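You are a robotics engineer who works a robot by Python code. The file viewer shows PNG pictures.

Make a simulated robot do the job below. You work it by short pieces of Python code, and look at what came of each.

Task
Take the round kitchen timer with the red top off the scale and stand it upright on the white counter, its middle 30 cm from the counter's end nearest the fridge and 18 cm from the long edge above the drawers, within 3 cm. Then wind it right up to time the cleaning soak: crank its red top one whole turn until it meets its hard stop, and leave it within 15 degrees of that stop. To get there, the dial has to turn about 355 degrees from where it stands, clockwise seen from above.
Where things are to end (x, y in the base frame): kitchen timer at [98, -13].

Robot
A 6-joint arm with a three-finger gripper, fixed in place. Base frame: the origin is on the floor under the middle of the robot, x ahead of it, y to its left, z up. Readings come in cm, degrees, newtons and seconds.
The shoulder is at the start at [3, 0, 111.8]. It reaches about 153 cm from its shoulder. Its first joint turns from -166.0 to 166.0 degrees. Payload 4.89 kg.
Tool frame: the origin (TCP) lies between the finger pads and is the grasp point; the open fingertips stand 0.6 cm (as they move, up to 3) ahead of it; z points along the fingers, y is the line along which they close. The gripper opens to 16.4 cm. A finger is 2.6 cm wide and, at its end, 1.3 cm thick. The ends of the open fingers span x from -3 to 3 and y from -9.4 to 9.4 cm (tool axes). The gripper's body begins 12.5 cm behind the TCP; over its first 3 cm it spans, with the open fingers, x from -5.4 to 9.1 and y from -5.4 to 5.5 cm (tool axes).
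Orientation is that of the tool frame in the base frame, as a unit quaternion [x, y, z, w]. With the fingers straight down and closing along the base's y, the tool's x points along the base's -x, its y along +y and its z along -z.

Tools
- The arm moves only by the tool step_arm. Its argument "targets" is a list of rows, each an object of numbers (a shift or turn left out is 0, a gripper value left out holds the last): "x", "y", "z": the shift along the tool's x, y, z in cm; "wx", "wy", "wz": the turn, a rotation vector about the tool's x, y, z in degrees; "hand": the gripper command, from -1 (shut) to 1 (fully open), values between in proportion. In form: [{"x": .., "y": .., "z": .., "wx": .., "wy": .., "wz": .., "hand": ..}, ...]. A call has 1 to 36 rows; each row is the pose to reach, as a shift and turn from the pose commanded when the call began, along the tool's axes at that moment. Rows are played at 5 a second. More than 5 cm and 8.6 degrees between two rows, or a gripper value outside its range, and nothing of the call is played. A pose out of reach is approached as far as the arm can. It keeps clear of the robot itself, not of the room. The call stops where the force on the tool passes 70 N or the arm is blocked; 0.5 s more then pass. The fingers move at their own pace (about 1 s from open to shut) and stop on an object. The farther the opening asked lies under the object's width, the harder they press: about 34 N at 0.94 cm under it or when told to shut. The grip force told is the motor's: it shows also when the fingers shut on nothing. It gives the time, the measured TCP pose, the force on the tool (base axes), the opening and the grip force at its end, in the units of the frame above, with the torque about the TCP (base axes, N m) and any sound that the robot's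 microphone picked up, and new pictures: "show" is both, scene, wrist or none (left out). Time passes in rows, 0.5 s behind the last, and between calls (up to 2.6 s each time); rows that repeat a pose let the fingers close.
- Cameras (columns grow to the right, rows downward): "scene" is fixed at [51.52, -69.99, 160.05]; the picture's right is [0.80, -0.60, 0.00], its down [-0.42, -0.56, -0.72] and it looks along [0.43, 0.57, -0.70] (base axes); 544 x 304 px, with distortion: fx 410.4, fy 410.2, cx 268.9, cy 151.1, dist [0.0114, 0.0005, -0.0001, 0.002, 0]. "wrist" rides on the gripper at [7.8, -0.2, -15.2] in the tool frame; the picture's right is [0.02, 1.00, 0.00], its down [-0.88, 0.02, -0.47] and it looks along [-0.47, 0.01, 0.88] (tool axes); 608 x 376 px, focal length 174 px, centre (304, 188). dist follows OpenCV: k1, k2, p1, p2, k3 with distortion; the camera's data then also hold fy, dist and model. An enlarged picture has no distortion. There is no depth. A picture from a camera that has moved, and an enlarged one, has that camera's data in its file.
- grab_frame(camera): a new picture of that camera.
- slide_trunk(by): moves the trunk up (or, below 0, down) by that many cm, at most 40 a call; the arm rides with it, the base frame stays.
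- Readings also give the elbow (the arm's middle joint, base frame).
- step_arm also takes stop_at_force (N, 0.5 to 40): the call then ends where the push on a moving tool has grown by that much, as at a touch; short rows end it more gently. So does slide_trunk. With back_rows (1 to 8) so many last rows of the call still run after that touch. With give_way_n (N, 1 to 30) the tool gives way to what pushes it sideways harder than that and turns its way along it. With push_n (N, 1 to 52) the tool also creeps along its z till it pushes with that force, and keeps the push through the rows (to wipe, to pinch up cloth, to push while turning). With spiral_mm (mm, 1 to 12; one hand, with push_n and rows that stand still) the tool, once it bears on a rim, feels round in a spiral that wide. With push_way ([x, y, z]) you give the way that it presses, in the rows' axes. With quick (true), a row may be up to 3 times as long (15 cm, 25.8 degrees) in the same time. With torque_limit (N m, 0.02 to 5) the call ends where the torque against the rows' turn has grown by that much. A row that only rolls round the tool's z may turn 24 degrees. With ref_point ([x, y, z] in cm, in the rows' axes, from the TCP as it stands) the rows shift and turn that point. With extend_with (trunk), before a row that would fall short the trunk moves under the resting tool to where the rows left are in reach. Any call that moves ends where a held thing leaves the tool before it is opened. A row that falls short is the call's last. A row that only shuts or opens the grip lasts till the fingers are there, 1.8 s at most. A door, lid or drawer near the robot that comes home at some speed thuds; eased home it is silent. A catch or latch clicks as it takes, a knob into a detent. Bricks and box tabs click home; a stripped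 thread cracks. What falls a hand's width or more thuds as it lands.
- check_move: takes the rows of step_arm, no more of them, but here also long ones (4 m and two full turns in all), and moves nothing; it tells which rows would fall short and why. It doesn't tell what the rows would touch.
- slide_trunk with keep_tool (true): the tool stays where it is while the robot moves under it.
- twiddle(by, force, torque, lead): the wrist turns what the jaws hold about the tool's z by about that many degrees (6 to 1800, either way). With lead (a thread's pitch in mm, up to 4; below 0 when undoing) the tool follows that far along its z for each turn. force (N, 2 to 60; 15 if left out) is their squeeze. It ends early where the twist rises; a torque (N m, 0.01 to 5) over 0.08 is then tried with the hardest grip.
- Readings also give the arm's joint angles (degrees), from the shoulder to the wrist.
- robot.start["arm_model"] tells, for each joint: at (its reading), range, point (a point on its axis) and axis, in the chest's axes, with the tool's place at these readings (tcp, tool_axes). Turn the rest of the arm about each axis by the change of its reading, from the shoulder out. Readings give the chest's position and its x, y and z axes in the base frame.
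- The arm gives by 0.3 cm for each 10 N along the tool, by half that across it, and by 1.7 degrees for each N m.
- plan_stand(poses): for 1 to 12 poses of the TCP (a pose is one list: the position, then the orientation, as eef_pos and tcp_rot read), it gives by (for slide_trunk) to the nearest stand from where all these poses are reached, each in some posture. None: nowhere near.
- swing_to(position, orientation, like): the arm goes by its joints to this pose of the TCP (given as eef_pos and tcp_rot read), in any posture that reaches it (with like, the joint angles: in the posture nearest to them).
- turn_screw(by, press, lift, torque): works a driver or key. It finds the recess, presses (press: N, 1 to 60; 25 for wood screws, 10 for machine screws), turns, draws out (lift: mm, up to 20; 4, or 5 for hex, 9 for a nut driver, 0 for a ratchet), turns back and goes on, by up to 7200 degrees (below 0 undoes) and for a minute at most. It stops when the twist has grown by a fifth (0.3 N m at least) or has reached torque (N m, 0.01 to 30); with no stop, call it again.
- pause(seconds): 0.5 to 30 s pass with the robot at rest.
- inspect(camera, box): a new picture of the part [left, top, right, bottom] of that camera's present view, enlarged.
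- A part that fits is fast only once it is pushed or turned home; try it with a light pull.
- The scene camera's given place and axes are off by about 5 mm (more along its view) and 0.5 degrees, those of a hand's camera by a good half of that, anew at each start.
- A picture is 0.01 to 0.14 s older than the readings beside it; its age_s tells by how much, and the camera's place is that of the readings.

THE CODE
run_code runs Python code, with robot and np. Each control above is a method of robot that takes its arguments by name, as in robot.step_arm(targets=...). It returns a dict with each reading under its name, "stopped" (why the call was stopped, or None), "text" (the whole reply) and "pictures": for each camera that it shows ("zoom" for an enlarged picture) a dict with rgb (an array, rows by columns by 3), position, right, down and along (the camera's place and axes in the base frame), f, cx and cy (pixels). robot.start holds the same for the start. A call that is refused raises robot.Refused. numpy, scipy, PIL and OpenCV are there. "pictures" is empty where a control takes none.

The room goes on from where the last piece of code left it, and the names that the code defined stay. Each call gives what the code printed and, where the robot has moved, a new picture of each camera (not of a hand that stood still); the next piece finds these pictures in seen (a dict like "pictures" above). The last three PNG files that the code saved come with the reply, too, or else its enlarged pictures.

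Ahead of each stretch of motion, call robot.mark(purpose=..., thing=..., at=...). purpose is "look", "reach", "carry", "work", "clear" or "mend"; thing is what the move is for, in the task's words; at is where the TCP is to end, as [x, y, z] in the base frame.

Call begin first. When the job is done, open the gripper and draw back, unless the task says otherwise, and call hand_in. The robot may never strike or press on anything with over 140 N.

Request:
begin()

```text
The code runs in /workdir/runs/start0.
t: 0.0
eef_pos: [65.99, -3.63, 115.09]
tcp_rot: [-0.001, 1.0, 0.0, 0.0]
ft_force: [0.1, 0.5, 0.7]
wrist_torque: [0.03, 0.01, 0.0]
grip_width: 16.34
finger_force: 0.1
joint angles: [3.3, 4.9, 0.0, 118.5, 0.0, 90.0, -3.2]
elbow: [8.2, -0.24, 170.79]
trunk travel left (down, up): [-16.5, 22.5]
chest position: [-0.03, -0.01, 111.86]
chest axes: [[1.0, -0.0002, 0.0], [0.0002, 1.0, 0.0], [0.0, 0.0, 1.0]]
at 0 s; pictures: scene, wrist
```

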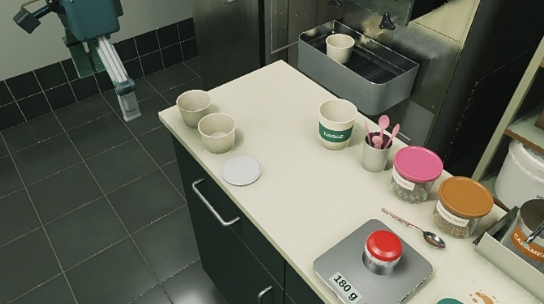

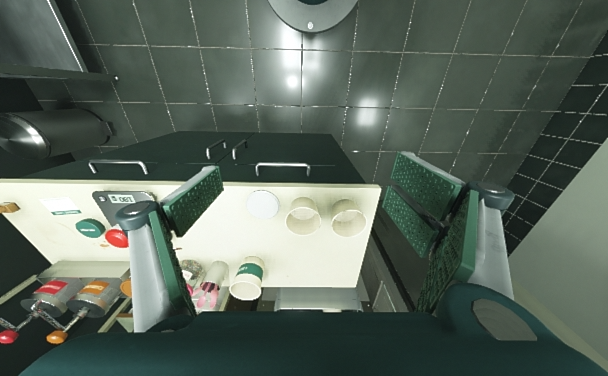

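```python
import json
s=robot.start
for k,v in s.items():
    if k not in('pictures',): print(k,v)
for c,p in s['pictures'].items():
    print(c,{k:v for k,v in p.items() if k!='rgb'})
z1=robot.inspect(camera='scene',box=[335,215,435,290])
z2=robot.inspect(camera='scene',box=[140,40,440,230])
z3=robot.inspect(camera='wrist',box=[60,170,200,270])
for z in (z1,z2,z3):
    print(z['text']); print({k:(v if k!='rgb' else v.shape) for k,v in z['pictures']['zoom'].items()})
```

```text
stopped None
text t: 0.0
eef_pos: [65.99, -3.63, 115.09]
tcp_rot: [-0.001, 1.0, 0.0, 0.0]
ft_force: [0.1, 0.5, 0.7]
wrist_torque: [0.03, 0.01, 0.0]
grip_width: 16.34
finger_force: 0.1
joint angles: [3.3, 4.9, 0.0, 118.5, 0.0, 90.0, -3.2]
elbow: [8.2, -0.24, 170.79]
trunk travel left (down, up): [-16.5, 22.5]
chest position: [-0.03, -0.01, 111.86]
chest axes: [[1.0, -0.0002, 0.0], [0.0002, 1.0, 0.0], [0.0, 0.0, 1.0]]
t 0.0
eef_pos [65.99, -3.63, 115.09]
tcp_rot [-0.001, 1.0, 0.0, 0.0]
ft_force [0.1, 0.5, 0.7]
wrist_torque [0.03, 0.01, 0.0]
grip_width 16.34
finger_force 0.1
joint angles [3.3, 4.9, 0.0, 118.5, 0.0, 90.0, -3.2]
elbow [8.2, -0.24, 170.79]
trunk travel left (down, up) [-16.5, 22.5]
chest position [-0.03, -0.01, 111.86]
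chest axes [[1.0, -0.0002, 0.0], [0.0002, 1.0, 0.0], [0.0, 0.0, 1.0]]
arm_model {'at': [3.25, 4.93, 0.0, 118.49, 0.0, 90.0, -3.24], 'range': [[-164.0, 164.0], [-52.0, 84.0], [0.0, 0.0], [28.0, 167.0], [-164.0, 164.0], [-115.0, 115.0], [-172.0, 172.0]], 'point': [[3.0, 0.0, -17.8], [3.0, 0.0, 0.0], [4.53, -0.09, 17.72], [8.08, -0.29, 59.06], [56.1, -3.02, 32.96], [66.08, -3.58, 32.96], [66.08, -3.58, 26.46]], 'axis': [[0.0, 0.0, -1.0], [0.0, 0.0, 0.0], [0.0, 0.0, 0.0], [0.0, 0.0, 0.0], [0.9984, -0.0567, 0.0], [0.0567, 0.9984, 0.0], [0.0, 0.0, -1.0]], 'slides': [False, False, False, False, False, False, False], 'tcp': [66.08, -3.59, 3.26], 'tool_axes': [[-1.0, 0.0003, 0.0], [0.0003, 1.0, 0.0], [0.0, 0.0, -1.0]]}
scene {'position': array([ 51.52, -69.99, 160.05]), 'right': array([ 0.7981, -0.6026,  0.    ]), 'down': array([-0.4192, -0.5553, -0.7183]), 'along': array([ 0.4328,  0.5732, -0.6958]), 'f': 410.4, 'cx': 268.9, 'cy': 151.1, 'fy': 410.2, 'dist': array([ 0.0114,  0.0005, -0.0001,  0.002 ,  0.    ]), 'model': 'radial', 'age_s': 0.085}
wrist {'position': array([ 58.4 ,  -3.78, 130.24]), 'right': array([-2.200e-02,  9.998e-01, -7.000e-04]), 'down': array([0.8814, 0.0197, 0.4719]), 'along': array([ 0.4718,  0.0097, -0.8816]), 'f': 173.9, 'cx': 304.0, 'cy': 188.0, 'age_s': 0.017}
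4.10 times; it has an f, cx and cy of its own
{'position': array([ 51.52, -69.99, 160.05]), 'right': array([ 0.7981, -0.6026,  0.    ]), 'down': array([-0.4192, -0.5553, -0.7183]), 'along': array([ 0.4328,  0.5732, -0.6958]), 'f': 1680.9, 'cx': -201.5, 'cy': -260.9, 'age_s': 0.085, 'rgb': (307, 544, 3)}
1.62 times; it has an f, cx and cy of its own
{'position': array([ 51.52, -69.99, 160.05]), 'right': array([ 0.7981, -0.6026,  0.    ]), 'down': array([-0.4192, -0.5553, -0.7183]), 'along': array([ 0.4328,  0.5732, -0.6958]), 'f': 663.6, 'cx': 238.5, 'cy': 179.5, 'age_s': 0.085, 'rgb': (307, 544, 3)}
3.76 times; it has an f, cx and cy of its own
{'position': array([ 58.4 ,  -3.78, 130.24]), 'right': array([-2.200e-02,  9.998e-01, -7.000e-04]), 'down': array([0.8814, 0.0197, 0.4719]), 'along': array([ 0.4718,  0.0097, -0.8816]), 'f': 653.9, 'cx': 958.2, 'cy': 67.7, 'age_s': 0.017, 'rgb': (376, 608, 3)}
at 0 s; pictures: 002_zoom.png, 003_zoom.png, 004_zoom.png
```

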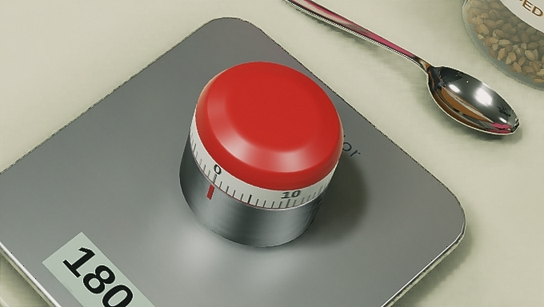

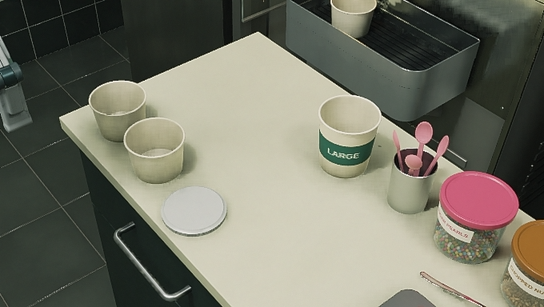

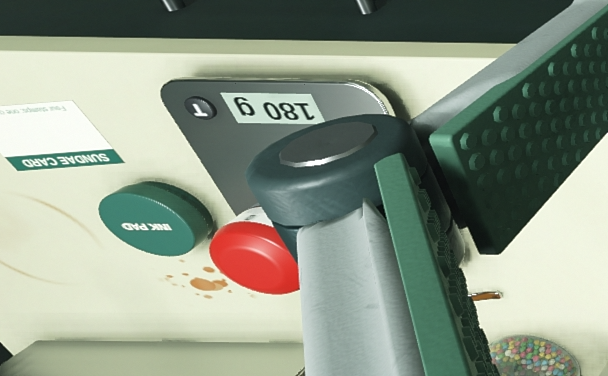

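```python
import cv2
from PIL import Image
from scipy.spatial.transform import Rotation as R
def ray(p,u,v):
    if 'dist' in p:
        K=np.array([[p['f'],0,p['cx']],[0,p['fy'],p['cy']],[0,0,1]])
        x,y=cv2.undistortPoints(np.array([[[u,v]]],float),K,np.array(p['dist']))[0,0]
    else:
        x=(u-p['cx'])/p['f'];y=(v-p['cy'])/p['f']
    d=np.array(p['along'])+x*np.array(p['right'])+y*np.array(p['down'])
    return np.array(p['position'],float),d/np.linalg.norm(d)
def onz(p,u,v,z):
    o,d=ray(p,u,v);return o+d*(z-o[2])/d[2]
def proj(p,P):
    P=np.atleast_2d(P)-np.array(p['position'])
    z=P@np.array(p['along']);x=P@np.array(p['right'])/z;y=P@np.array(p['down'])/z
    return np.stack([p['cx']+p['f']*x,p['cy']+p['f']*y],1)
def tri(*rs):
    A=np.zeros((3,3));b=np.zeros(3)
    for o,d in rs:
        M=np.eye(3)-np.outer(d,d);A+=M;b+=M@o
    P=np.linalg.solve(A,b)
    return P,[np.linalg.norm(np.cross(P-o,d)) for o,d in rs]
def save(a,name,k=2):
    im=Image.fromarray(np.asarray(a).astype(np.uint8));im=im.resize((im.width*k,im.height*k),Image.LANCZOS);im.save(name)
S0=s['pictures']['scene'];W0=s['pictures']['wrist']
Z1=z1['pictures']['zoom'];Z2=z2['pictures']['zoom'];Z3=z3['pictures']['zoom']
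print(tri(ray(Z2,59.5,117),ray(W0,381,186)))
print(tri(ray(Z2,258,32),ray(W0,357,287)))
print(tri(ray(Z2,194,208),ray(W0,262.5,205)))
print(tri(ray(Z1,270,110),ray(Z3,258,262)))
za=robot.inspect(camera='wrist',box=[230,170,400,300])['pictures']['zoom']
zb=robot.inspect(camera='scene',box=[353,225,415,280])['pictures']['zoom']
save(za['rgb'],'a.png');save(zb['rgb'],'b.png');save(S0['rgb'],'c.png')
```

```text
(array([79.2577228 , 16.62691585, 90.64247717]), [np.float64(0.620458864651451), np.float64(0.6204588646514503)])
(array([122.58254764,  17.92274374,  90.08562729]), [np.float64(0.49146610687995373), np.float64(0.4914661068799425)])
(array([ 85.24387395, -14.38428404,  91.22436923]), [np.float64(0.4497375511386915), np.float64(0.4497375511386697)])
(array([ 91.82827222, -49.75906207,  98.17983938]), [np.float64(0.46608742846141965), np.float64(0.46608742846144435)])
at 0 s; pictures: a.png, b.png, c.png
```

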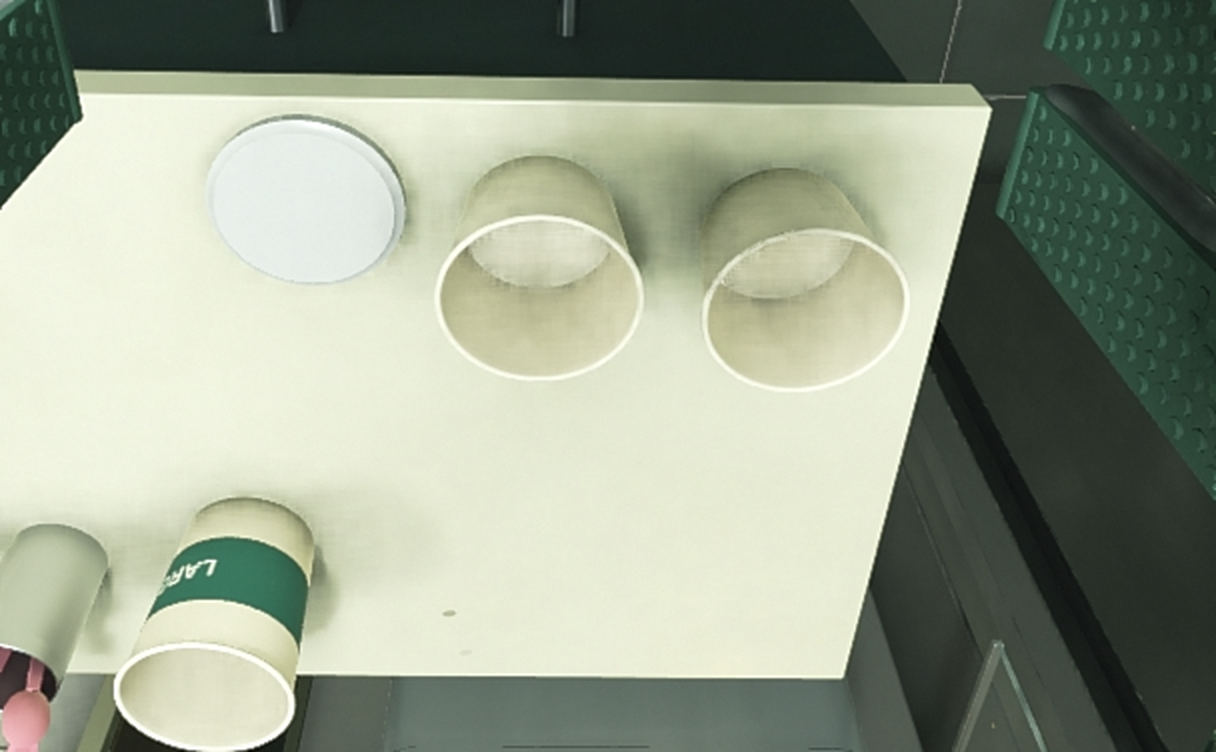

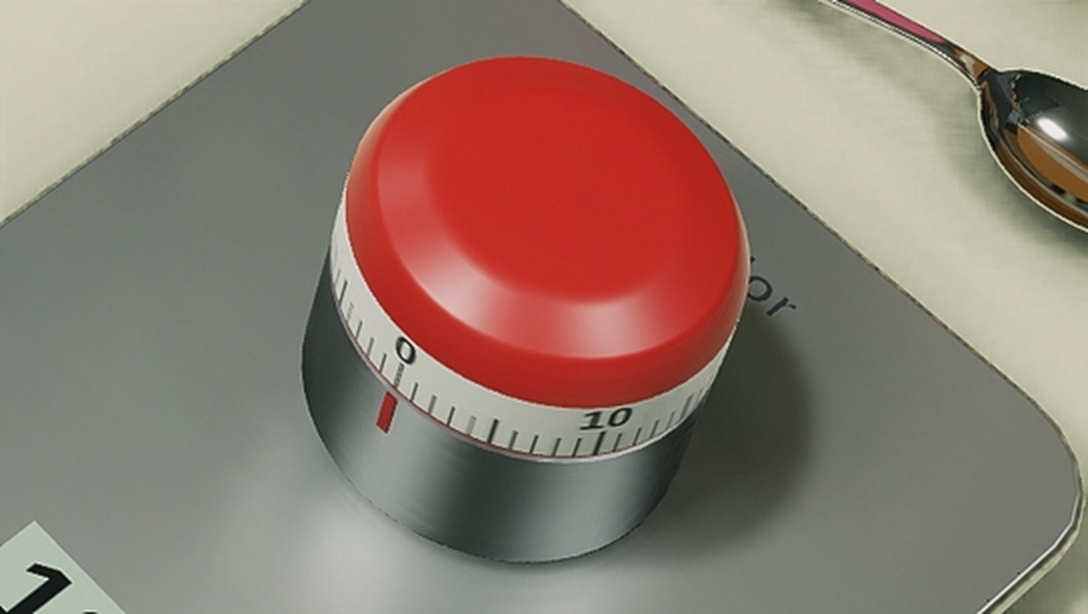

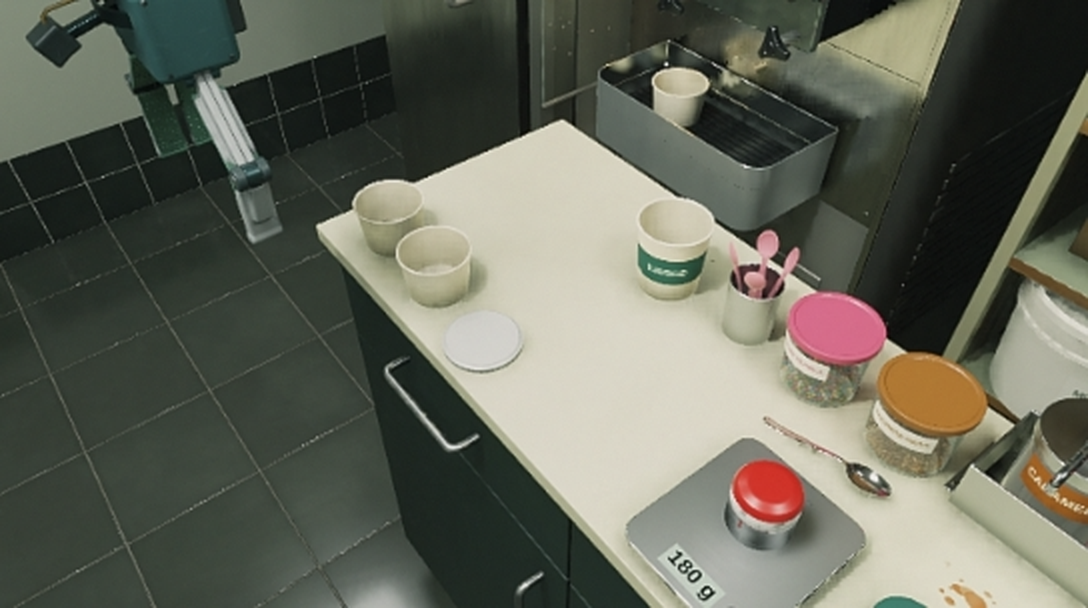

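```python
from scipy.optimize import least_squares
print(zb['f'],zb['cx'],zb['cy'])
# points in b.png (2x)
seam=np.array([(332,290),(350,340),(395,390),(440,424),(490,447),(545,459),(598,458),(650,443),(690,420)])/2
bandtop=np.array([(346,215),(362,280),(405,333),(460,373),(520,399),(580,408),(640,402),(700,375),(725,348)])/2
bottom=np.array([(302,375),(315,435),(350,482),(410,530),(470,556),(530,564),(590,555),(640,527),(668,492)])/2
flat=np.array([(428,175),(445,228),(500,277),(560,299),(620,298),(680,262)])/2
cham=np.array([(378,185),(400,255),(460,315),(530,350),(600,358),(670,339),(720,295)])/2
def fitc(p,pts,z):
    P=np.array([onz(p,u,v,z)[:2] for u,v in pts])
    r=least_squares(lambda q:np.linalg.norm(P-q[:2],axis=1)-q[2],[*P.mean(0),3])
    return r.x,np.abs(r.fun).max()
for n,pts in dict(seam=seam,bandtop=bandtop,bottom=bottom,flat=flat,cham=cham).items():
    for z in (92,93,95,96,97,98): print(n,z,*[np.round(a,2) for a in fitc(zb,pts,z)])
print(onz(zb,387/2,412/2,94.5))
print('cup',onz(S0,335,140,90),onz(S0,338,110,101),'spoons',onz(S0,374,163,90))
```

```text
2294.9 -369.2 -412.3
seam 92 [ 94.78 -48.6    3.42] 0.04
seam 93 [ 94.14 -48.91   3.37] 0.03
seam 95 [ 92.87 -49.54   3.27] 0.03
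seam 96 [ 92.24 -49.85   3.22] 0.03
seam 97 [ 91.6  -50.17   3.17] 0.03
seam 98 [ 90.97 -50.48   3.12] 0.03
bandtop 92 [ 95.76 -48.11   3.44] 0.04
bandtop 93 [ 95.11 -48.44   3.39] 0.04
bandtop 95 [ 93.81 -49.08   3.28] 0.04
bandtop 96 [ 93.16 -49.4    3.23] 0.04
bandtop 97 [ 92.51 -49.72   3.18] 0.04
bandtop 98 [ 91.86 -50.04   3.13] 0.04
bottom 92 [ 92.65 -49.67   3.16] 0.04
bottom 93 [ 92.05 -49.97   3.11] 0.04
bottom 95 [ 90.84 -50.57   3.02] 0.04
bottom 96 [ 90.24 -50.87   2.97] 0.04
bottom 97 [ 89.63 -51.17   2.92] 0.04
bottom 98 [ 89.03 -51.47   2.88] 0.04
flat 92 [ 96.64 -47.66   2.29] 0.03
flat 93 [ 95.98 -47.99   2.26] 0.03
flat 95 [ 94.65 -48.64   2.19] 0.03
flat 96 [ 93.99 -48.97   2.16] 0.03
flat 97 [ 93.33 -49.3    2.12] 0.03
flat 98 [ 92.67 -49.63   2.09] 0.02
cham 92 [ 96.3  -47.83   3.03] 0.02
cham 93 [ 95.64 -48.16   2.98] 0.02
cham 95 [ 94.32 -48.81   2.89] 0.02
cham 96 [ 93.67 -49.14   2.85] 0.02
cham 97 [ 93.01 -49.46   2.81] 0.02
cham 98 [ 92.35 -49.79   2.76] 0.02
[ 89.51975398 -49.65897772  94.5       ]
cup [110.81239175 -19.11043866  90.        ] [109.15073222 -20.06761413 101.        ] spoons [112.57398763 -30.58136582  90.        ]
at 0 s; pictures: none, as the robot has not moved
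```

```python
print('cup rim',tri(ray(Z2,349,115),ray(za,205/2,697/2)))
R0=R.from_quat([0,1,0,0])
def Ryaw(cw): return R.from_euler('z',-cw,degrees=True)*R0
def hand(w): return float(np.clip(2*w/16.4-1,-1,1))
last=s
def rows_from(P0,Rc,poses):
    out=[]
    for P,Rt,h in poses:
        d=Rc.inv().apply(np.array(P)-P0);w=(Rc.inv()*Rt).as_rotvec(degrees=True)
        r=dict(x=d[0],y=d[1],z=d[2],wx=w[0],wy=w[1],wz=w[2])
        if h is not None:r['hand']=h
        out.append({k:float(v) for k,v in r.items()})
    return out
def ease(n,a=0.25):
    t=np.linspace(0,1,1001);v=np.minimum(1,np.minimum(t,1-t)/a);c=np.cumsum(v);c/=c[-1]
    return np.interp(np.arange(1,n+1)/n,t,c)
P0=np.array(last['eef_pos']);Rc=R.from_quat(last['tcp_rot'])
P1=np.array([92.2,-49.8,106.0])
poses=[]
for u in ease(18):
    P=P0+(P1-P0)*u;P[2]=P0[2]+(P1[2]-P0[2])*u**3
    poses.append((P,Ryaw(-62*u),hand(16.4+(9.0-16.4)*u)))
rows=rows_from(P0,Rc,poses)
print(robot.check_move(targets=rows)['text'])
robot.mark(purpose='reach',thing='kitchen timer',at=[92.2,-49.8,98.8])
last=robot.step_arm(targets=rows,show='both');print(last['text'])
```

```text
cup rim (array([109.30187689, -19.71743134,  99.90281613]), [np.float64(0.3708705445432068), np.float64(0.37087054454318896)])
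every row is in reach
t: 4.1
eef_pos: [92.11, -49.82, 106.1]
tcp_rot: [-0.515, 0.857, 0.001, 0.002]
ft_force: [0.3, -0.2, 0.3]
wrist_torque: [-0.03, 0.02, -0.01]
grip_width: 9.0
finger_force: 0.0
joint angles: [29.3, 43.6, 0.0, 110.3, 0.3, 90.0, -91.3]
elbow: [38.57, -19.82, 154.81]
joints allow a turn about the tool's z of: [260.0, -80.0]
trunk travel left (down, up): [-16.5, 22.5]
chest position: [-0.03, -0.0, 111.86]
chest axes: [[1.0, 0.0, 0.0], [0.0, 1.0, -0.0001], [0.0, 0.0001, 1.0]]
at 4 s; pictures: scene, wrist
```

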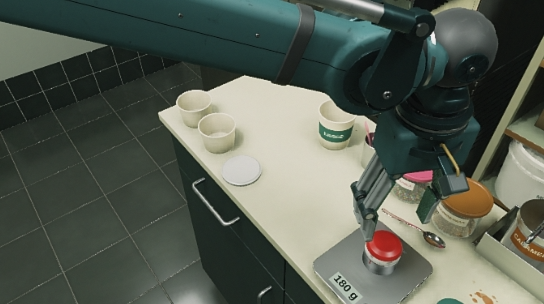

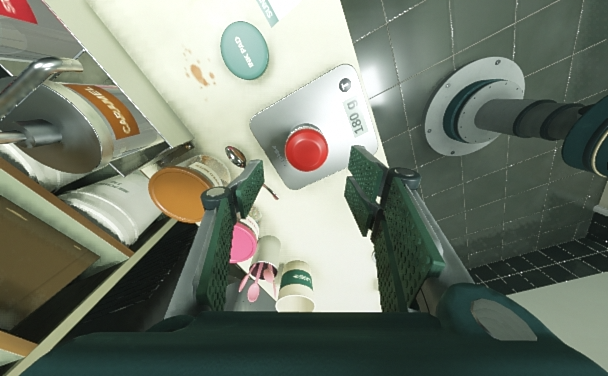

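```python
W1=seen['wrist'];S1=seen['scene']
wa=robot.inspect(camera='wrist',box=[266,115,346,185])['pictures']['zoom']
wb=robot.inspect(camera='wrist',box=[200,130,420,260])['pictures']['zoom']
sa=robot.inspect(camera='scene',box=[335,175,460,280])['pictures']['zoom']
save(wa['rgb'],'a.png');save(wb['rgb'],'b.png');save(sa['rgb'],'c.png')
for p in (wa,wb,sa):print({k:v for k,v in p.items() if k!='rgb'})
```

```text
{'position': array([ 88.57, -56.87, 121.22]), 'right': array([-8.932e-01,  4.497e-01, -5.000e-04]), 'down': array([0.3947, 0.7847, 0.4779]), 'along': array([ 0.2153,  0.4266, -0.8784]), 'f': 934.2, 'cx': 293.3, 'cy': 392.1, 'age_s': 0.036}
{'position': array([ 88.57, -56.87, 121.22]), 'right': array([-8.932e-01,  4.497e-01, -5.000e-04]), 'down': array([0.3947, 0.7847, 0.4779]), 'along': array([ 0.2153,  0.4266, -0.8784]), 'f': 480.6, 'cx': 287.4, 'cy': 168.7, 'age_s': 0.036}
{'position': array([ 51.52, -69.99, 160.05]), 'right': array([ 0.7981, -0.6026,  0.    ]), 'down': array([-0.4192, -0.5553, -0.7183]), 'along': array([ 0.4328,  0.5732, -0.6958]), 'f': 1201.4, 'cx': -102.7, 'cy': -69.7, 'age_s': 0.071}
at 4 s; pictures: a.png, b.png, c.png
```

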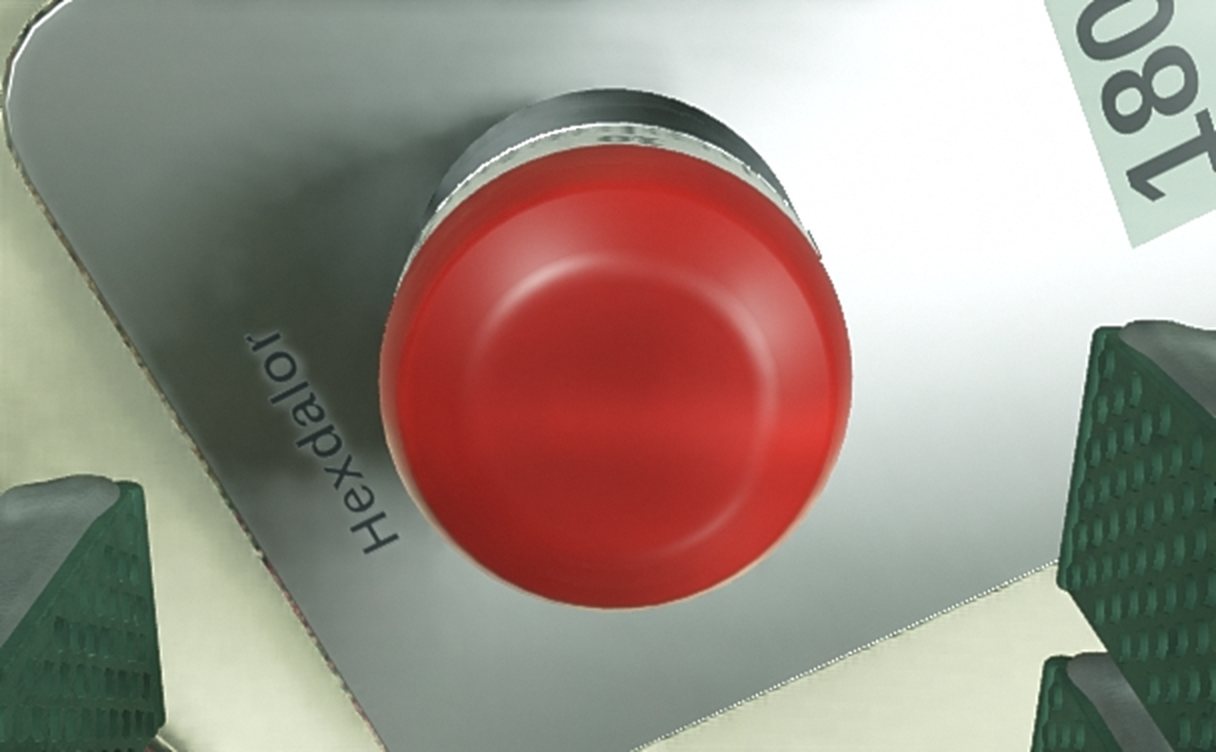

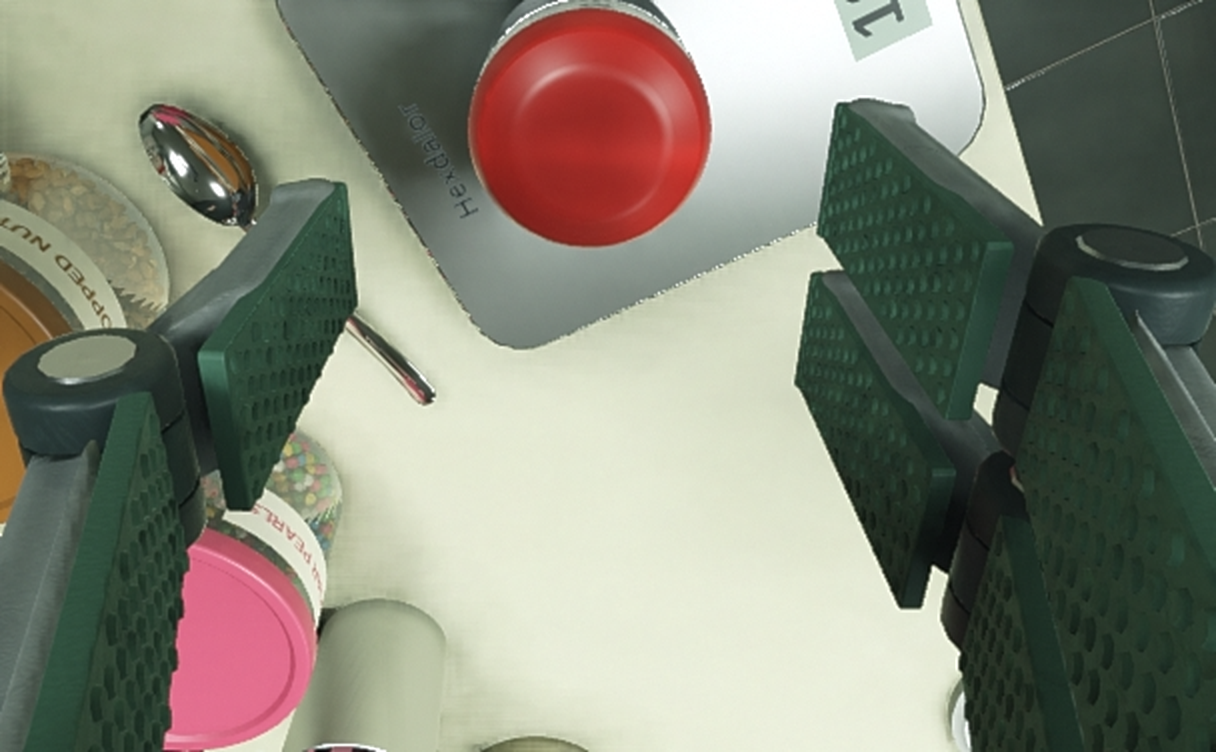

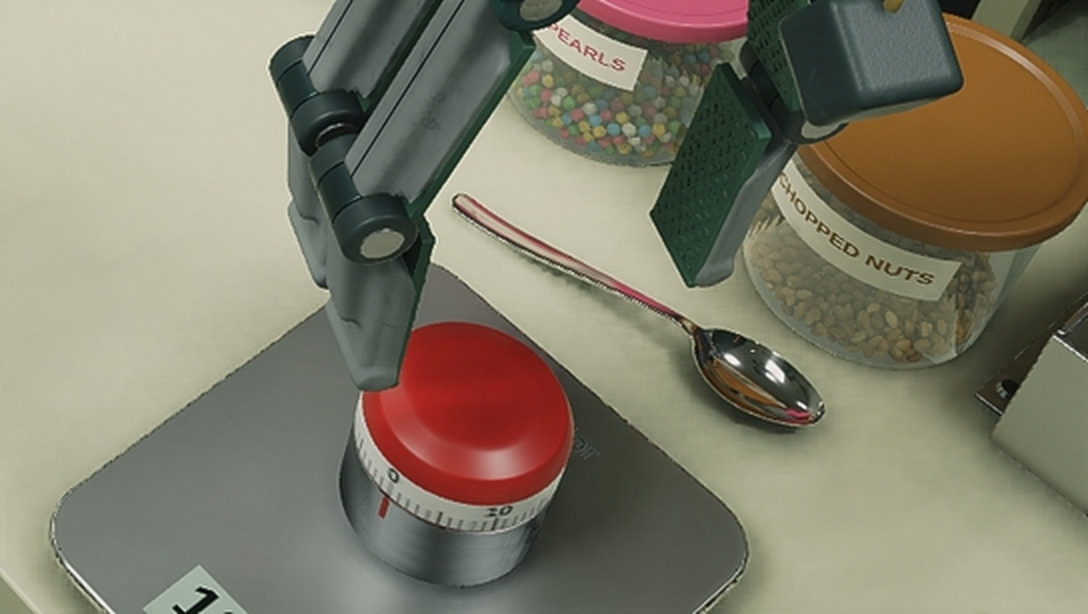

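```python
Pt=np.array(last['eef_pos']);Rt=R.from_quat(last['tcp_rot'])
tips=[((346,182),1.3,-4.5),((358,303),-1.3,-4.5),((836,104),3,4.5),((818,232),.4,4.5),((811,274),-.4,4.5),((795,382),-3,4.5)]
for zt in (2.0,2.5,3.0):
    out=[]
    for (u,v),x,y in tips:
        o,d=ray(wb,u/2,v/2);o=Rt.inv().apply(o-Pt);d=Rt.inv().apply(d)
        out.append((o+d*(zt-o[2])/d[2])[:2])
    print(zt,np.round(out,2).tolist())
for a,b in (((346,182),(688,287)),((358,303),(650,214)),((836,104),(398,383))):
    P,e=tri(ray(wb,a[0]/2,a[1]/2),ray(sa,b[0]/2,b[1]/2));print(np.round(Rt.inv().apply(P-Pt),2),e[0])
wband=np.array([(415,258),(450,215),(500,178),(560,153),(620,146),(680,153),(740,180),(790,222)])/2
wout=np.array([(380,380),(392,460),(430,528),(490,579),(555,603),(615,609),(690,597),(760,560),(820,492),(852,385)])/2
wflat=np.array([(600,258),(530,280),(480,335),(465,400),(680,272),(745,322),(770,400),(752,480),(690,545)])/2
for n,pts in dict(wband=wband,wout=wout,wflat=wflat).items():
    for z in (97,97.5,98,98.5,99): print(n,z,*[np.round(a,2) for a in fitc(wa,pts,z)])
```

```text
2.0 [[1.78, -4.32], [-0.73, -4.31], [3.44, 4.59], [0.98, 4.62], [0.1, 4.61], [-2.36, 4.61]]
2.5 [[1.61, -4.44], [-0.98, -4.43], [3.31, 4.73], [0.78, 4.76], [-0.13, 4.75], [-2.66, 4.75]]
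3.0 [[1.43, -4.56], [-1.23, -4.55], [3.19, 4.87], [0.58, 4.9], [-0.35, 4.89], [-2.96, 4.89]]
[ 2.54 -3.68 -0.4 ] 0.10762555391044988
[ 0.29 -3.61 -0.51] 0.2382993787064339
[3.44 4.48 1.16] 0.233228935147966
wband 97 [ 91.49 -50.25   3.09] 0.01
wband 97.5 [ 91.43 -50.39   3.02] 0.01
wband 98 [ 91.37 -50.53   2.96] 0.01
wband 98.5 [ 91.31 -50.66   2.9 ] 0.01
wband 99 [ 91.24 -50.8    2.83] 0.01
wout 97 [ 91.52 -50.22   3.13] 0.03
wout 97.5 [ 91.46 -50.36   3.06] 0.03
wout 98 [ 91.4  -50.49   3.  ] 0.03
wout 98.5 [ 91.34 -50.63   2.94] 0.03
wout 99 [ 91.28 -50.77   2.87] 0.03
wflat 97 [ 91.64 -49.93   2.07] 0.05
wflat 97.5 [ 91.57 -50.07   2.03] 0.05
wflat 98 [ 91.51 -50.22   1.99] 0.05
wflat 98.5 [ 91.45 -50.36   1.94] 0.05
wflat 99 [ 91.38 -50.5    1.9 ] 0.05
at 4 s; pictures: none, as the robot has not moved
```

```python
def crop(p,box,k,name):
    im=Image.fromarray(np.asarray(p['rgb']).astype(np.uint8)).crop(box);im=im.resize((im.width*k,im.height*k),Image.BICUBIC);im.save(name)
crop(W0,(190,140,420,220),5,'a.png');crop(S0,(60,40,170,130),8,'b.png');save(Z3['rgb'],'c.png')
```

```text
at 4 s; pictures: a.png, b.png, c.png
```

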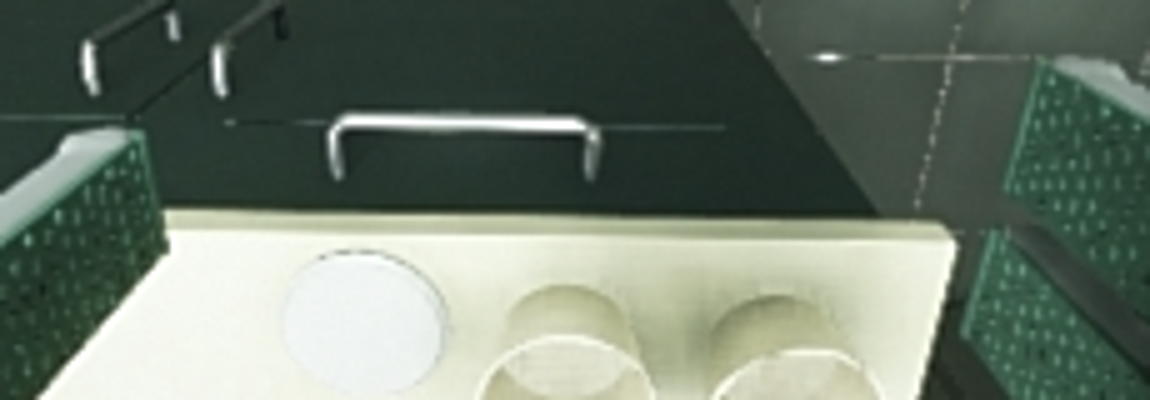

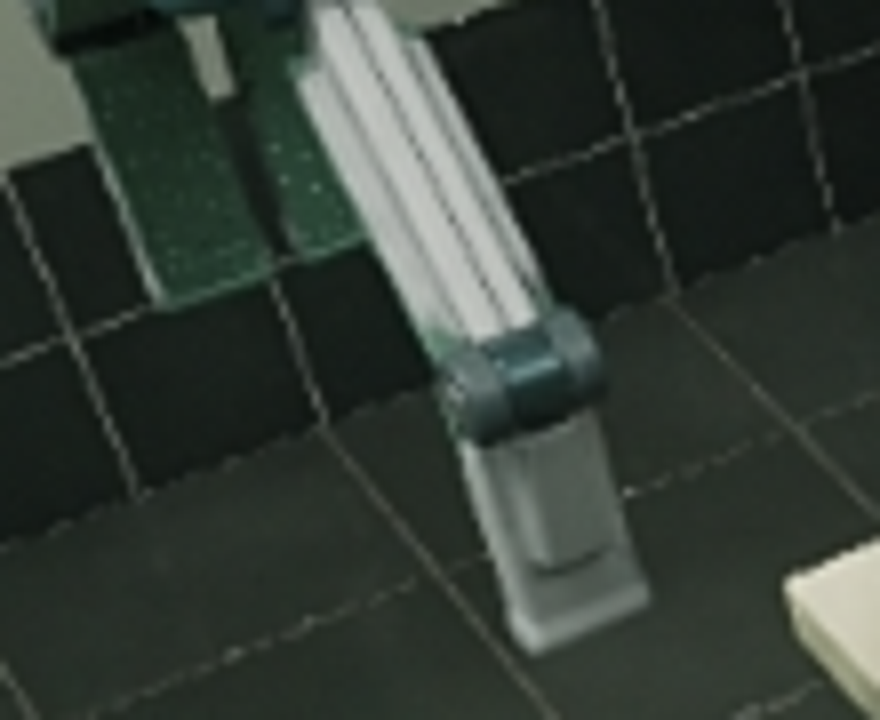

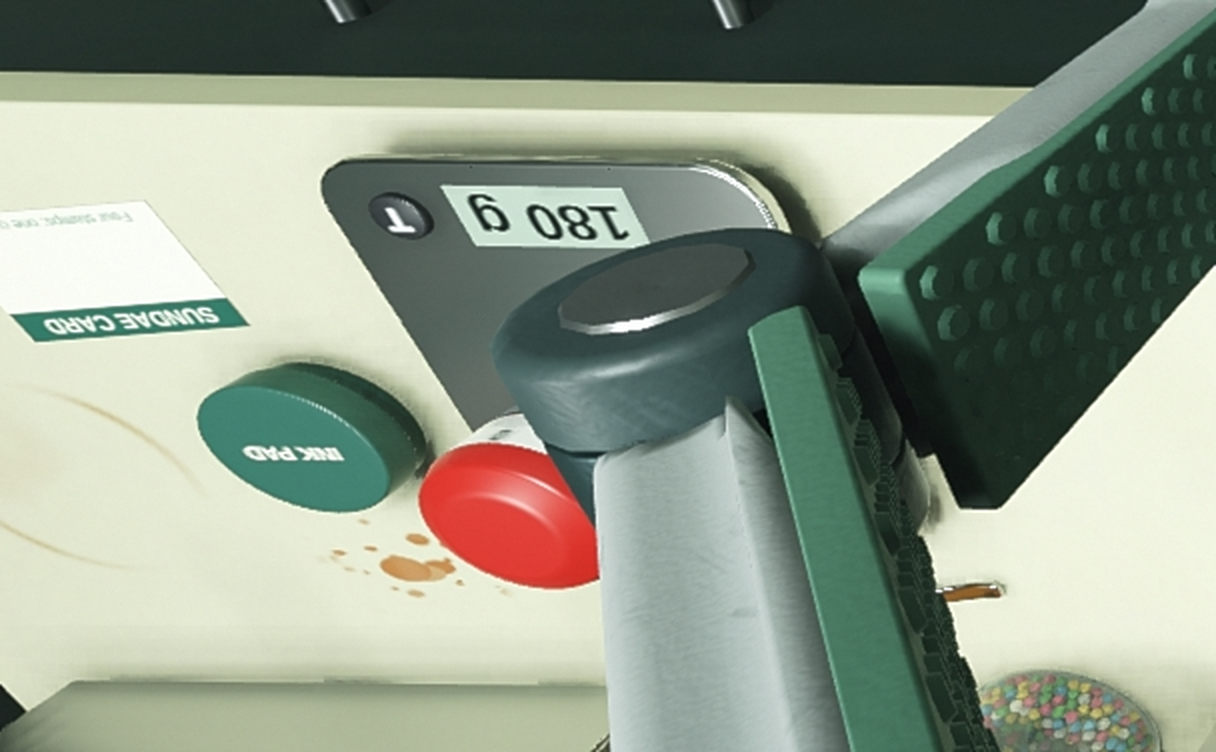

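```python
pose0=(np.array(s['eef_pos']),R.from_quat(s['tcp_rot']));pose1=(Pt,Rt)
def corr(p,e):
    M=np.array([p['right'],p['down'],p['along']]).T
    M2=M@R.from_rotvec(e[3:6],degrees=True).as_matrix()
    q=dict(p);q['position']=np.array(p['position'])+M@e[:3];q['right'],q['down'],q['along']=M2.T
    return q
def isS(p): return abs(p['position'][2]-160.05)<.01
def h(a): return (a[0]/2,a[1]/2)
free=[[(Z1,(82,232)),(wa,h((1135,246))),(wb,h((857,60)))],
      [(Z1,(42,263)),(Z3,h((623,189))),(wb,h((932,27)))],
      [(sa,h((456,200))),(wb,h((430,400))),(Z3,h((1003,589)))],
      [(Z2,(59.5,117)),(za,h((992,108)))],[(Z2,(258,32)),(za,h((844,678)))]]
F0=np.array([tri(*[ray(p,*uv) for p,uv in f])[0] for f in free])
tip0=[(W0,(190+141/5,140+130/5),1.3,-1),(W0,(190+168/5,140+252/5),-1.3,-1),(W0,(190+1040/5,140+60/5),3,1),(za,h((1045,47)),.4,1),(za,h((1031,90)),-.4,1),(za,h((997,212)),-3,1),(S0,(60+163/8,40+308/8),3,1)]
tip1=[(wb,h(uv),x,np.sign(y)) for uv,x,y in tips]+[(sa,h((688,287)),1.3,-1),(sa,h((650,214)),-1.3,-1),(sa,h((398,383)),3,1)]
def res(q,verbose=False):
    eS,eW=q[:6],q[6:12];zt=q[12];c=q[13:15];rD,zB,zS,zBot,rB=q[15:20];F=q[20:].reshape(-1,3)
    C=lambda p:corr(p,eS if isS(p) else eW)
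    r=list(eS/np.array([.5,.5,.8,.5,.5,.5]))+list(eW/np.array([.3,.3,.4,.3,.3,.3]))
    def pr(p,uv,P,sg):
        o,d=ray(C(p),*uv);r.extend(np.cross(P-o,d)/sg)
    for f,P in zip(free,F):
        for p,uv in f:pr(p,uv,P,.12)
    for p,uv,x,sy in tip0:pr(p,uv,pose0[0]+pose0[1].apply([x,sy*8.17,.6]),.08)
    for p,uv,x,sy in tip1:pr(p,uv,pose1[0]+pose1[1].apply([x,sy*4.5,zt]),.08)
    for p,pts,z,rr in((zb,bandtop,zB,rD),(wa,wband,zB,rD),(zb,seam,zS,rD),(zb,bottom,zBot,rB)):
        cp=C(p)
        for u,v in pts:r.append((np.linalg.norm(onz(cp,u,v,z)[:2]-c)-rr)/.06)
    r.append((F[3,2]-F[4,2])/.05);r.append((F[0,2]-F[1,2])/.05);r.append((F[0,2]-zBot)/.2)
    return np.array(r)
q0=np.r_[np.zeros(12),2.3,92,-50,3.2,97,95.6,92.3,3.1,F0.ravel()]
sol=least_squares(res,q0);q=sol.x;sd=np.sqrt(np.diag(np.linalg.inv(sol.jac.T@sol.jac)))
print(np.round(q[:12],2));print(np.round(q[12:20],2),np.round(sd[12:20],2));print(np.round(q[20:].reshape(-1,3),2));print(sol.cost,np.abs(sol.fun).max())
eS,eW=q[:6],q[6:12]
C=lambda p:corr(p,eS if isS(p) else eW)
for z in (97,97.5,98):print(z,fitc(C(zb),flat,z),fitc(C(zb),cham,z))
```

```text
[ 0.07  0.37  1.01 -0.33 -0.03  0.65 -0.2   0.03  0.62 -0.06  0.08  0.19]
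[  2.86  91.8  -49.94   3.16  96.54  95.01  91.71   3.1 ] [0.09 0.05 0.05 0.04 0.15 0.16 0.18 0.05]
[[ 84.25 -47.06  91.64]
 [ 81.94 -47.    91.64]
 [102.52 -41.7   89.9 ]
 [ 80.04  16.83  89.71]
 [122.21  16.86  89.7 ]]
11.632078872242037 1.5621314469382377
97 (array([ 92.28889188, -49.69358774,   2.08003499]), np.float64(0.02405071190343122)) (array([ 91.98031003, -49.84810098,   2.74852787]), np.float64(0.01784038526830356))
97.5 (array([ 91.96326594, -49.85439859,   2.06328291]), np.float64(0.023857013487766476)) (array([ 91.65716933, -50.00766742,   2.72639192]), np.float64(0.017696703264314273))
98 (array([ 91.63764001, -50.01520944,   2.04653083]), np.float64(0.023663315060310275)) (array([ 91.33402864, -50.16723386,   2.70425596]), np.float64(0.01755302126035163))
at 4 s; pictures: none, as the robot has not moved
```

```python
cmdP=np.array([92.2,-49.8,106.0]);cmdR=Ryaw(-62)
P0=np.array(last['eef_pos']);P1=np.array([91.8,-49.92,98.55])
poses=[(P0+(P1-P0)*np.array([min(1,2*u),min(1,2*u),u]),cmdR,hand(9-1.0*u)) for u in ease(7)]
robot.mark(purpose='reach',thing='kitchen timer',at=P1.tolist())
last=robot.step_arm(targets=rows_from(P0,cmdR,poses));print(last['text'])
wa2=robot.inspect(camera='wrist',box=[230,125,390,235])['pictures']['zoom']
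sa2=robot.inspect(camera='scene',box=[345,215,425,280])['pictures']['zoom']
save(wa2['rgb'],'a.png');save(sa2['rgb'],'b.png')
```

```text
t: 5.8
eef_pos: [92.07, -49.98, 98.49]
tcp_rot: [-0.515, 0.857, -0.001, -0.002]
ft_force: [0.1, -0.3, 0.5]
wrist_torque: [0.03, 0.01, -0.01]
grip_width: 8.2
finger_force: 0.0
joint angles: [29.2, 46.4, 0.0, 116.6, -0.3, 89.8, -91.2]
elbow: [40.19, -21.05, 152.62]
joints allow a turn about the tool's z of: [260.0, -80.0]
trunk travel left (down, up): [-16.5, 22.5]
chest position: [-0.01, -0.03, 111.86]
chest axes: [[1.0, 0.0, -0.0001], [0.0, 1.0, 0.0002], [0.0001, -0.0002, 1.0]]
at 6 s; pictures: scene, wrist, a.png, b.png
```

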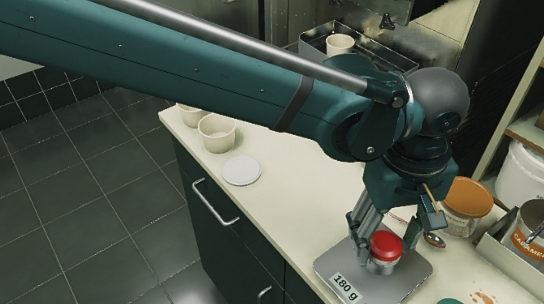

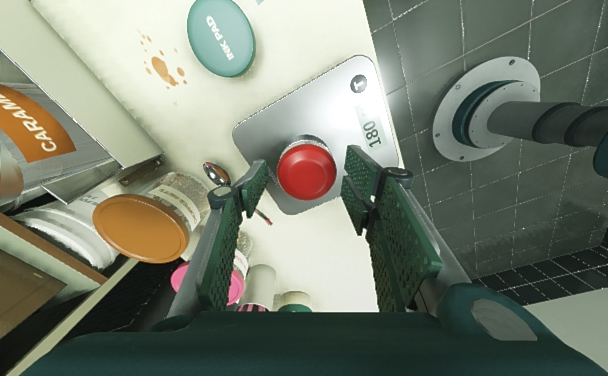

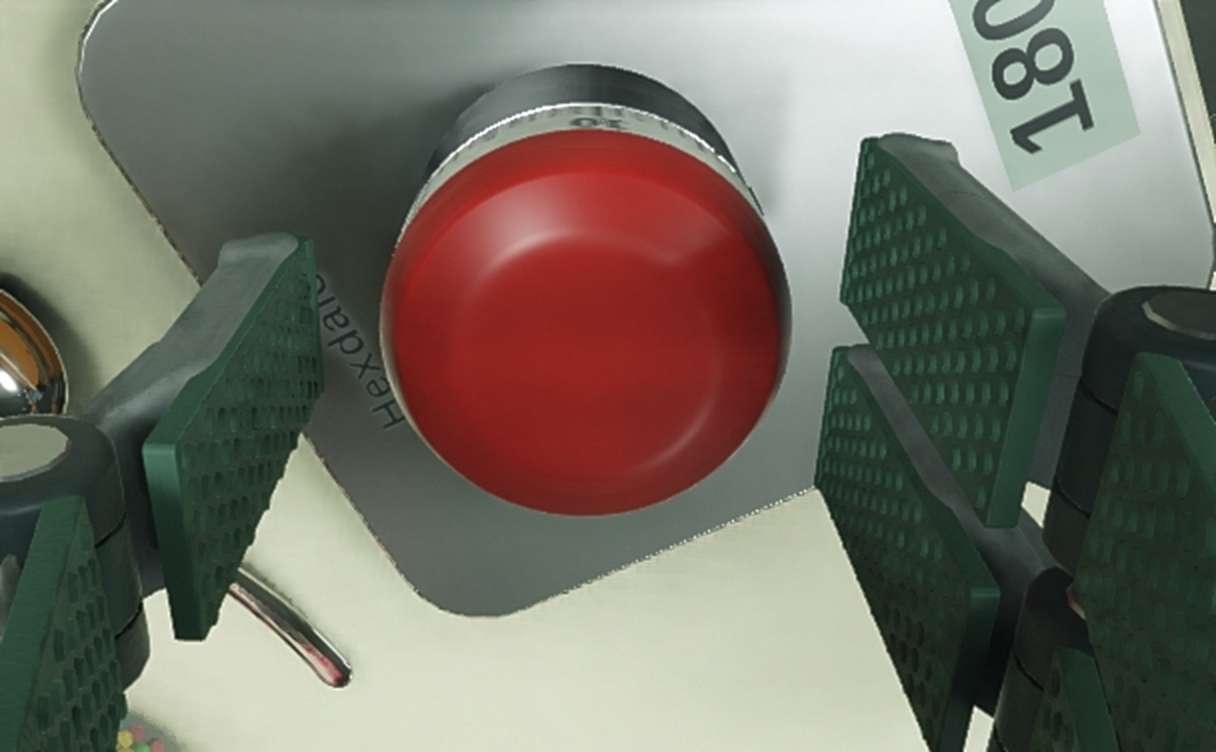

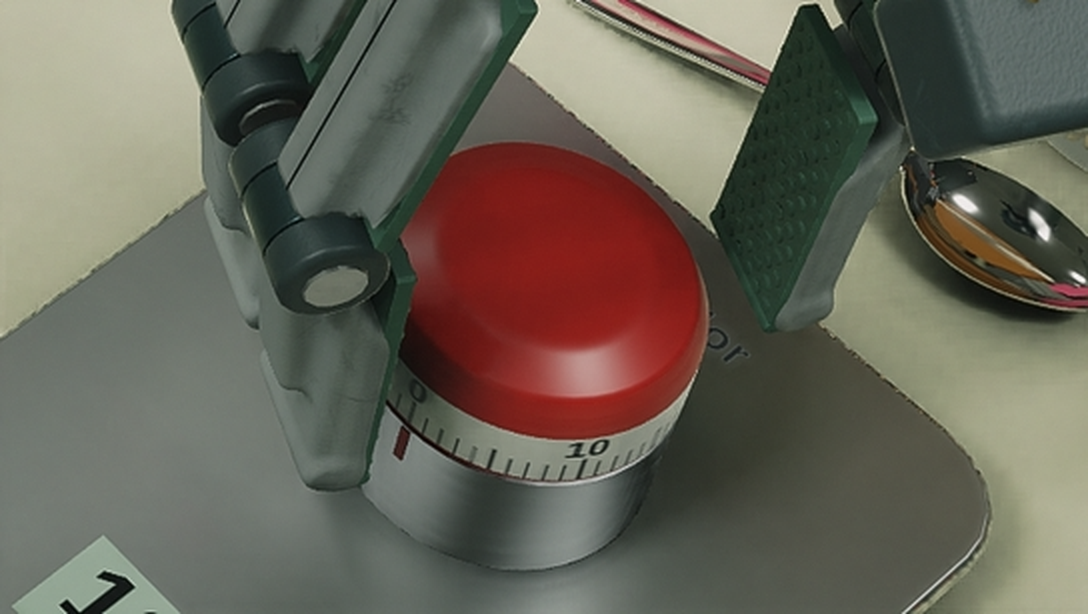

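```python
pose2=(np.array(last['eef_pos']),R.from_quat(last['tcp_rot']))
wband2=np.array([(410,225),(440,188),(480,156),(530,135),(585,128),(640,133),(690,152),(735,187)])/2
tip2=[(wa2,h((313,238)),1.3,-1),(wa2,h((324,388)),-1.3,-1),(wa2,h((863,139)),3,1),(wa2,h((840,300)),.4,1),(wa2,h((832,350)),-.4,1),(wa2,h((815,485)),-3,1),(sa2,h((767,332)),1.3,-1),(sa2,h((710,219)),-1.3,-1),(sa2,h((368,481)),3,1)]
def res2(q):
    r=list(res(q[:-1]));eS,eW=q[:6],q[6:12];c=q[13:15];rD,zB=q[15:17];F=q[20:-1].reshape(-1,3)
    C=lambda p:corr(p,eS if isS(p) else eW)
    def pr(p,uv,P,sg):
        o,d=ray(C(p),*uv);r.extend(np.cross(P-o,d)/sg)
    for p,uv,x,sy in tip2:pr(p,uv,pose2[0]+pose2[1].apply([x,sy*4.1,q[-1]]),.08)
    pr(wa2,h((1015,191)),F[0],.1);pr(wa2,h((1139,133)),F[1],.1);pr(wa2,h((343,680)),F[2],.12)
    for u,v in wband2:r.append((np.linalg.norm(onz(C(wa2),u,v,zB)[:2]-c)-rD)/.05)
    return np.array(r)
sol=least_squares(res2,np.r_[q,2.9]);q2=sol.x
print(np.round(q2[:12],2));print(np.round(q2[12:20],2),q2[-1]);print(np.round(q2[20:-1].reshape(-1,3),2));print(sol.cost,np.abs(sol.fun).max())
eS,eW=q2[:6],q2[6:12]
print('dial in tool',pose2[1].inv().apply(np.r_[q2[13:15],q2[17]]-pose2[0]))
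```

```text
[ 0.08  0.34  0.94 -0.33  0.01  0.54 -0.13  0.01  0.59 -0.13 -0.08  0.09]
[  2.79  91.87 -50.     3.13  96.59  95.05  91.8    3.1 ] 2.730173786883589
[[ 84.35 -47.11  91.7 ]
 [ 82.05 -47.11  91.7 ]
 [102.58 -41.78  90.06]
 [ 80.05  16.74  89.72]
 [122.26  16.84  89.72]]
24.259312638318015 1.4781400181165385
dial in tool [0.09997307 0.16326676 3.43625984]
at 6 s; pictures: none, as the robot has not moved
```

```python
robot.mark(purpose='reach',thing='kitchen timer',at=[91.87,-50.0,98.35])
HG=hand(5.2)
last=robot.step_arm(targets=[dict(x=.1,y=.15,z=.15,hand=hand(7.0)),dict(x=.1,y=.15,z=.15,hand=HG)]);print(last['text'])
wa3=robot.inspect(camera='wrist',box=[230,125,390,235])['pictures']['zoom']
sa3=robot.inspect(camera='scene',box=[345,215,425,280])['pictures']['zoom']
save(wa3['rgb'],'a.png');save(sa3['rgb'],'b.png')
```

```text
t: 6.7
eef_pos: [91.65, -49.88, 98.38]
tcp_rot: [-0.515, 0.857, -0.001, -0.001]
ft_force: [0.1, -0.3, 0.0]
wrist_torque: [0.03, -0.02, -0.03]
grip_width: 6.1
finger_force: 28.7
joint angles: [29.3, 46.3, 0.0, 116.8, -0.2, 89.9, -91.3]
elbow: [40.5, -21.03, 152.86]
joints allow a turn about the tool's z of: [260.0, -80.0]
trunk travel left (down, up): [-16.5, 22.5]
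chest position: [-0.03, -0.01, 111.86]
chest axes: [[1.0, 0.0, 0.0], [0.0, 1.0, 0.0], [0.0, 0.0, 1.0]]
at 7 s; pictures: scene, wrist, a.png, b.png
```

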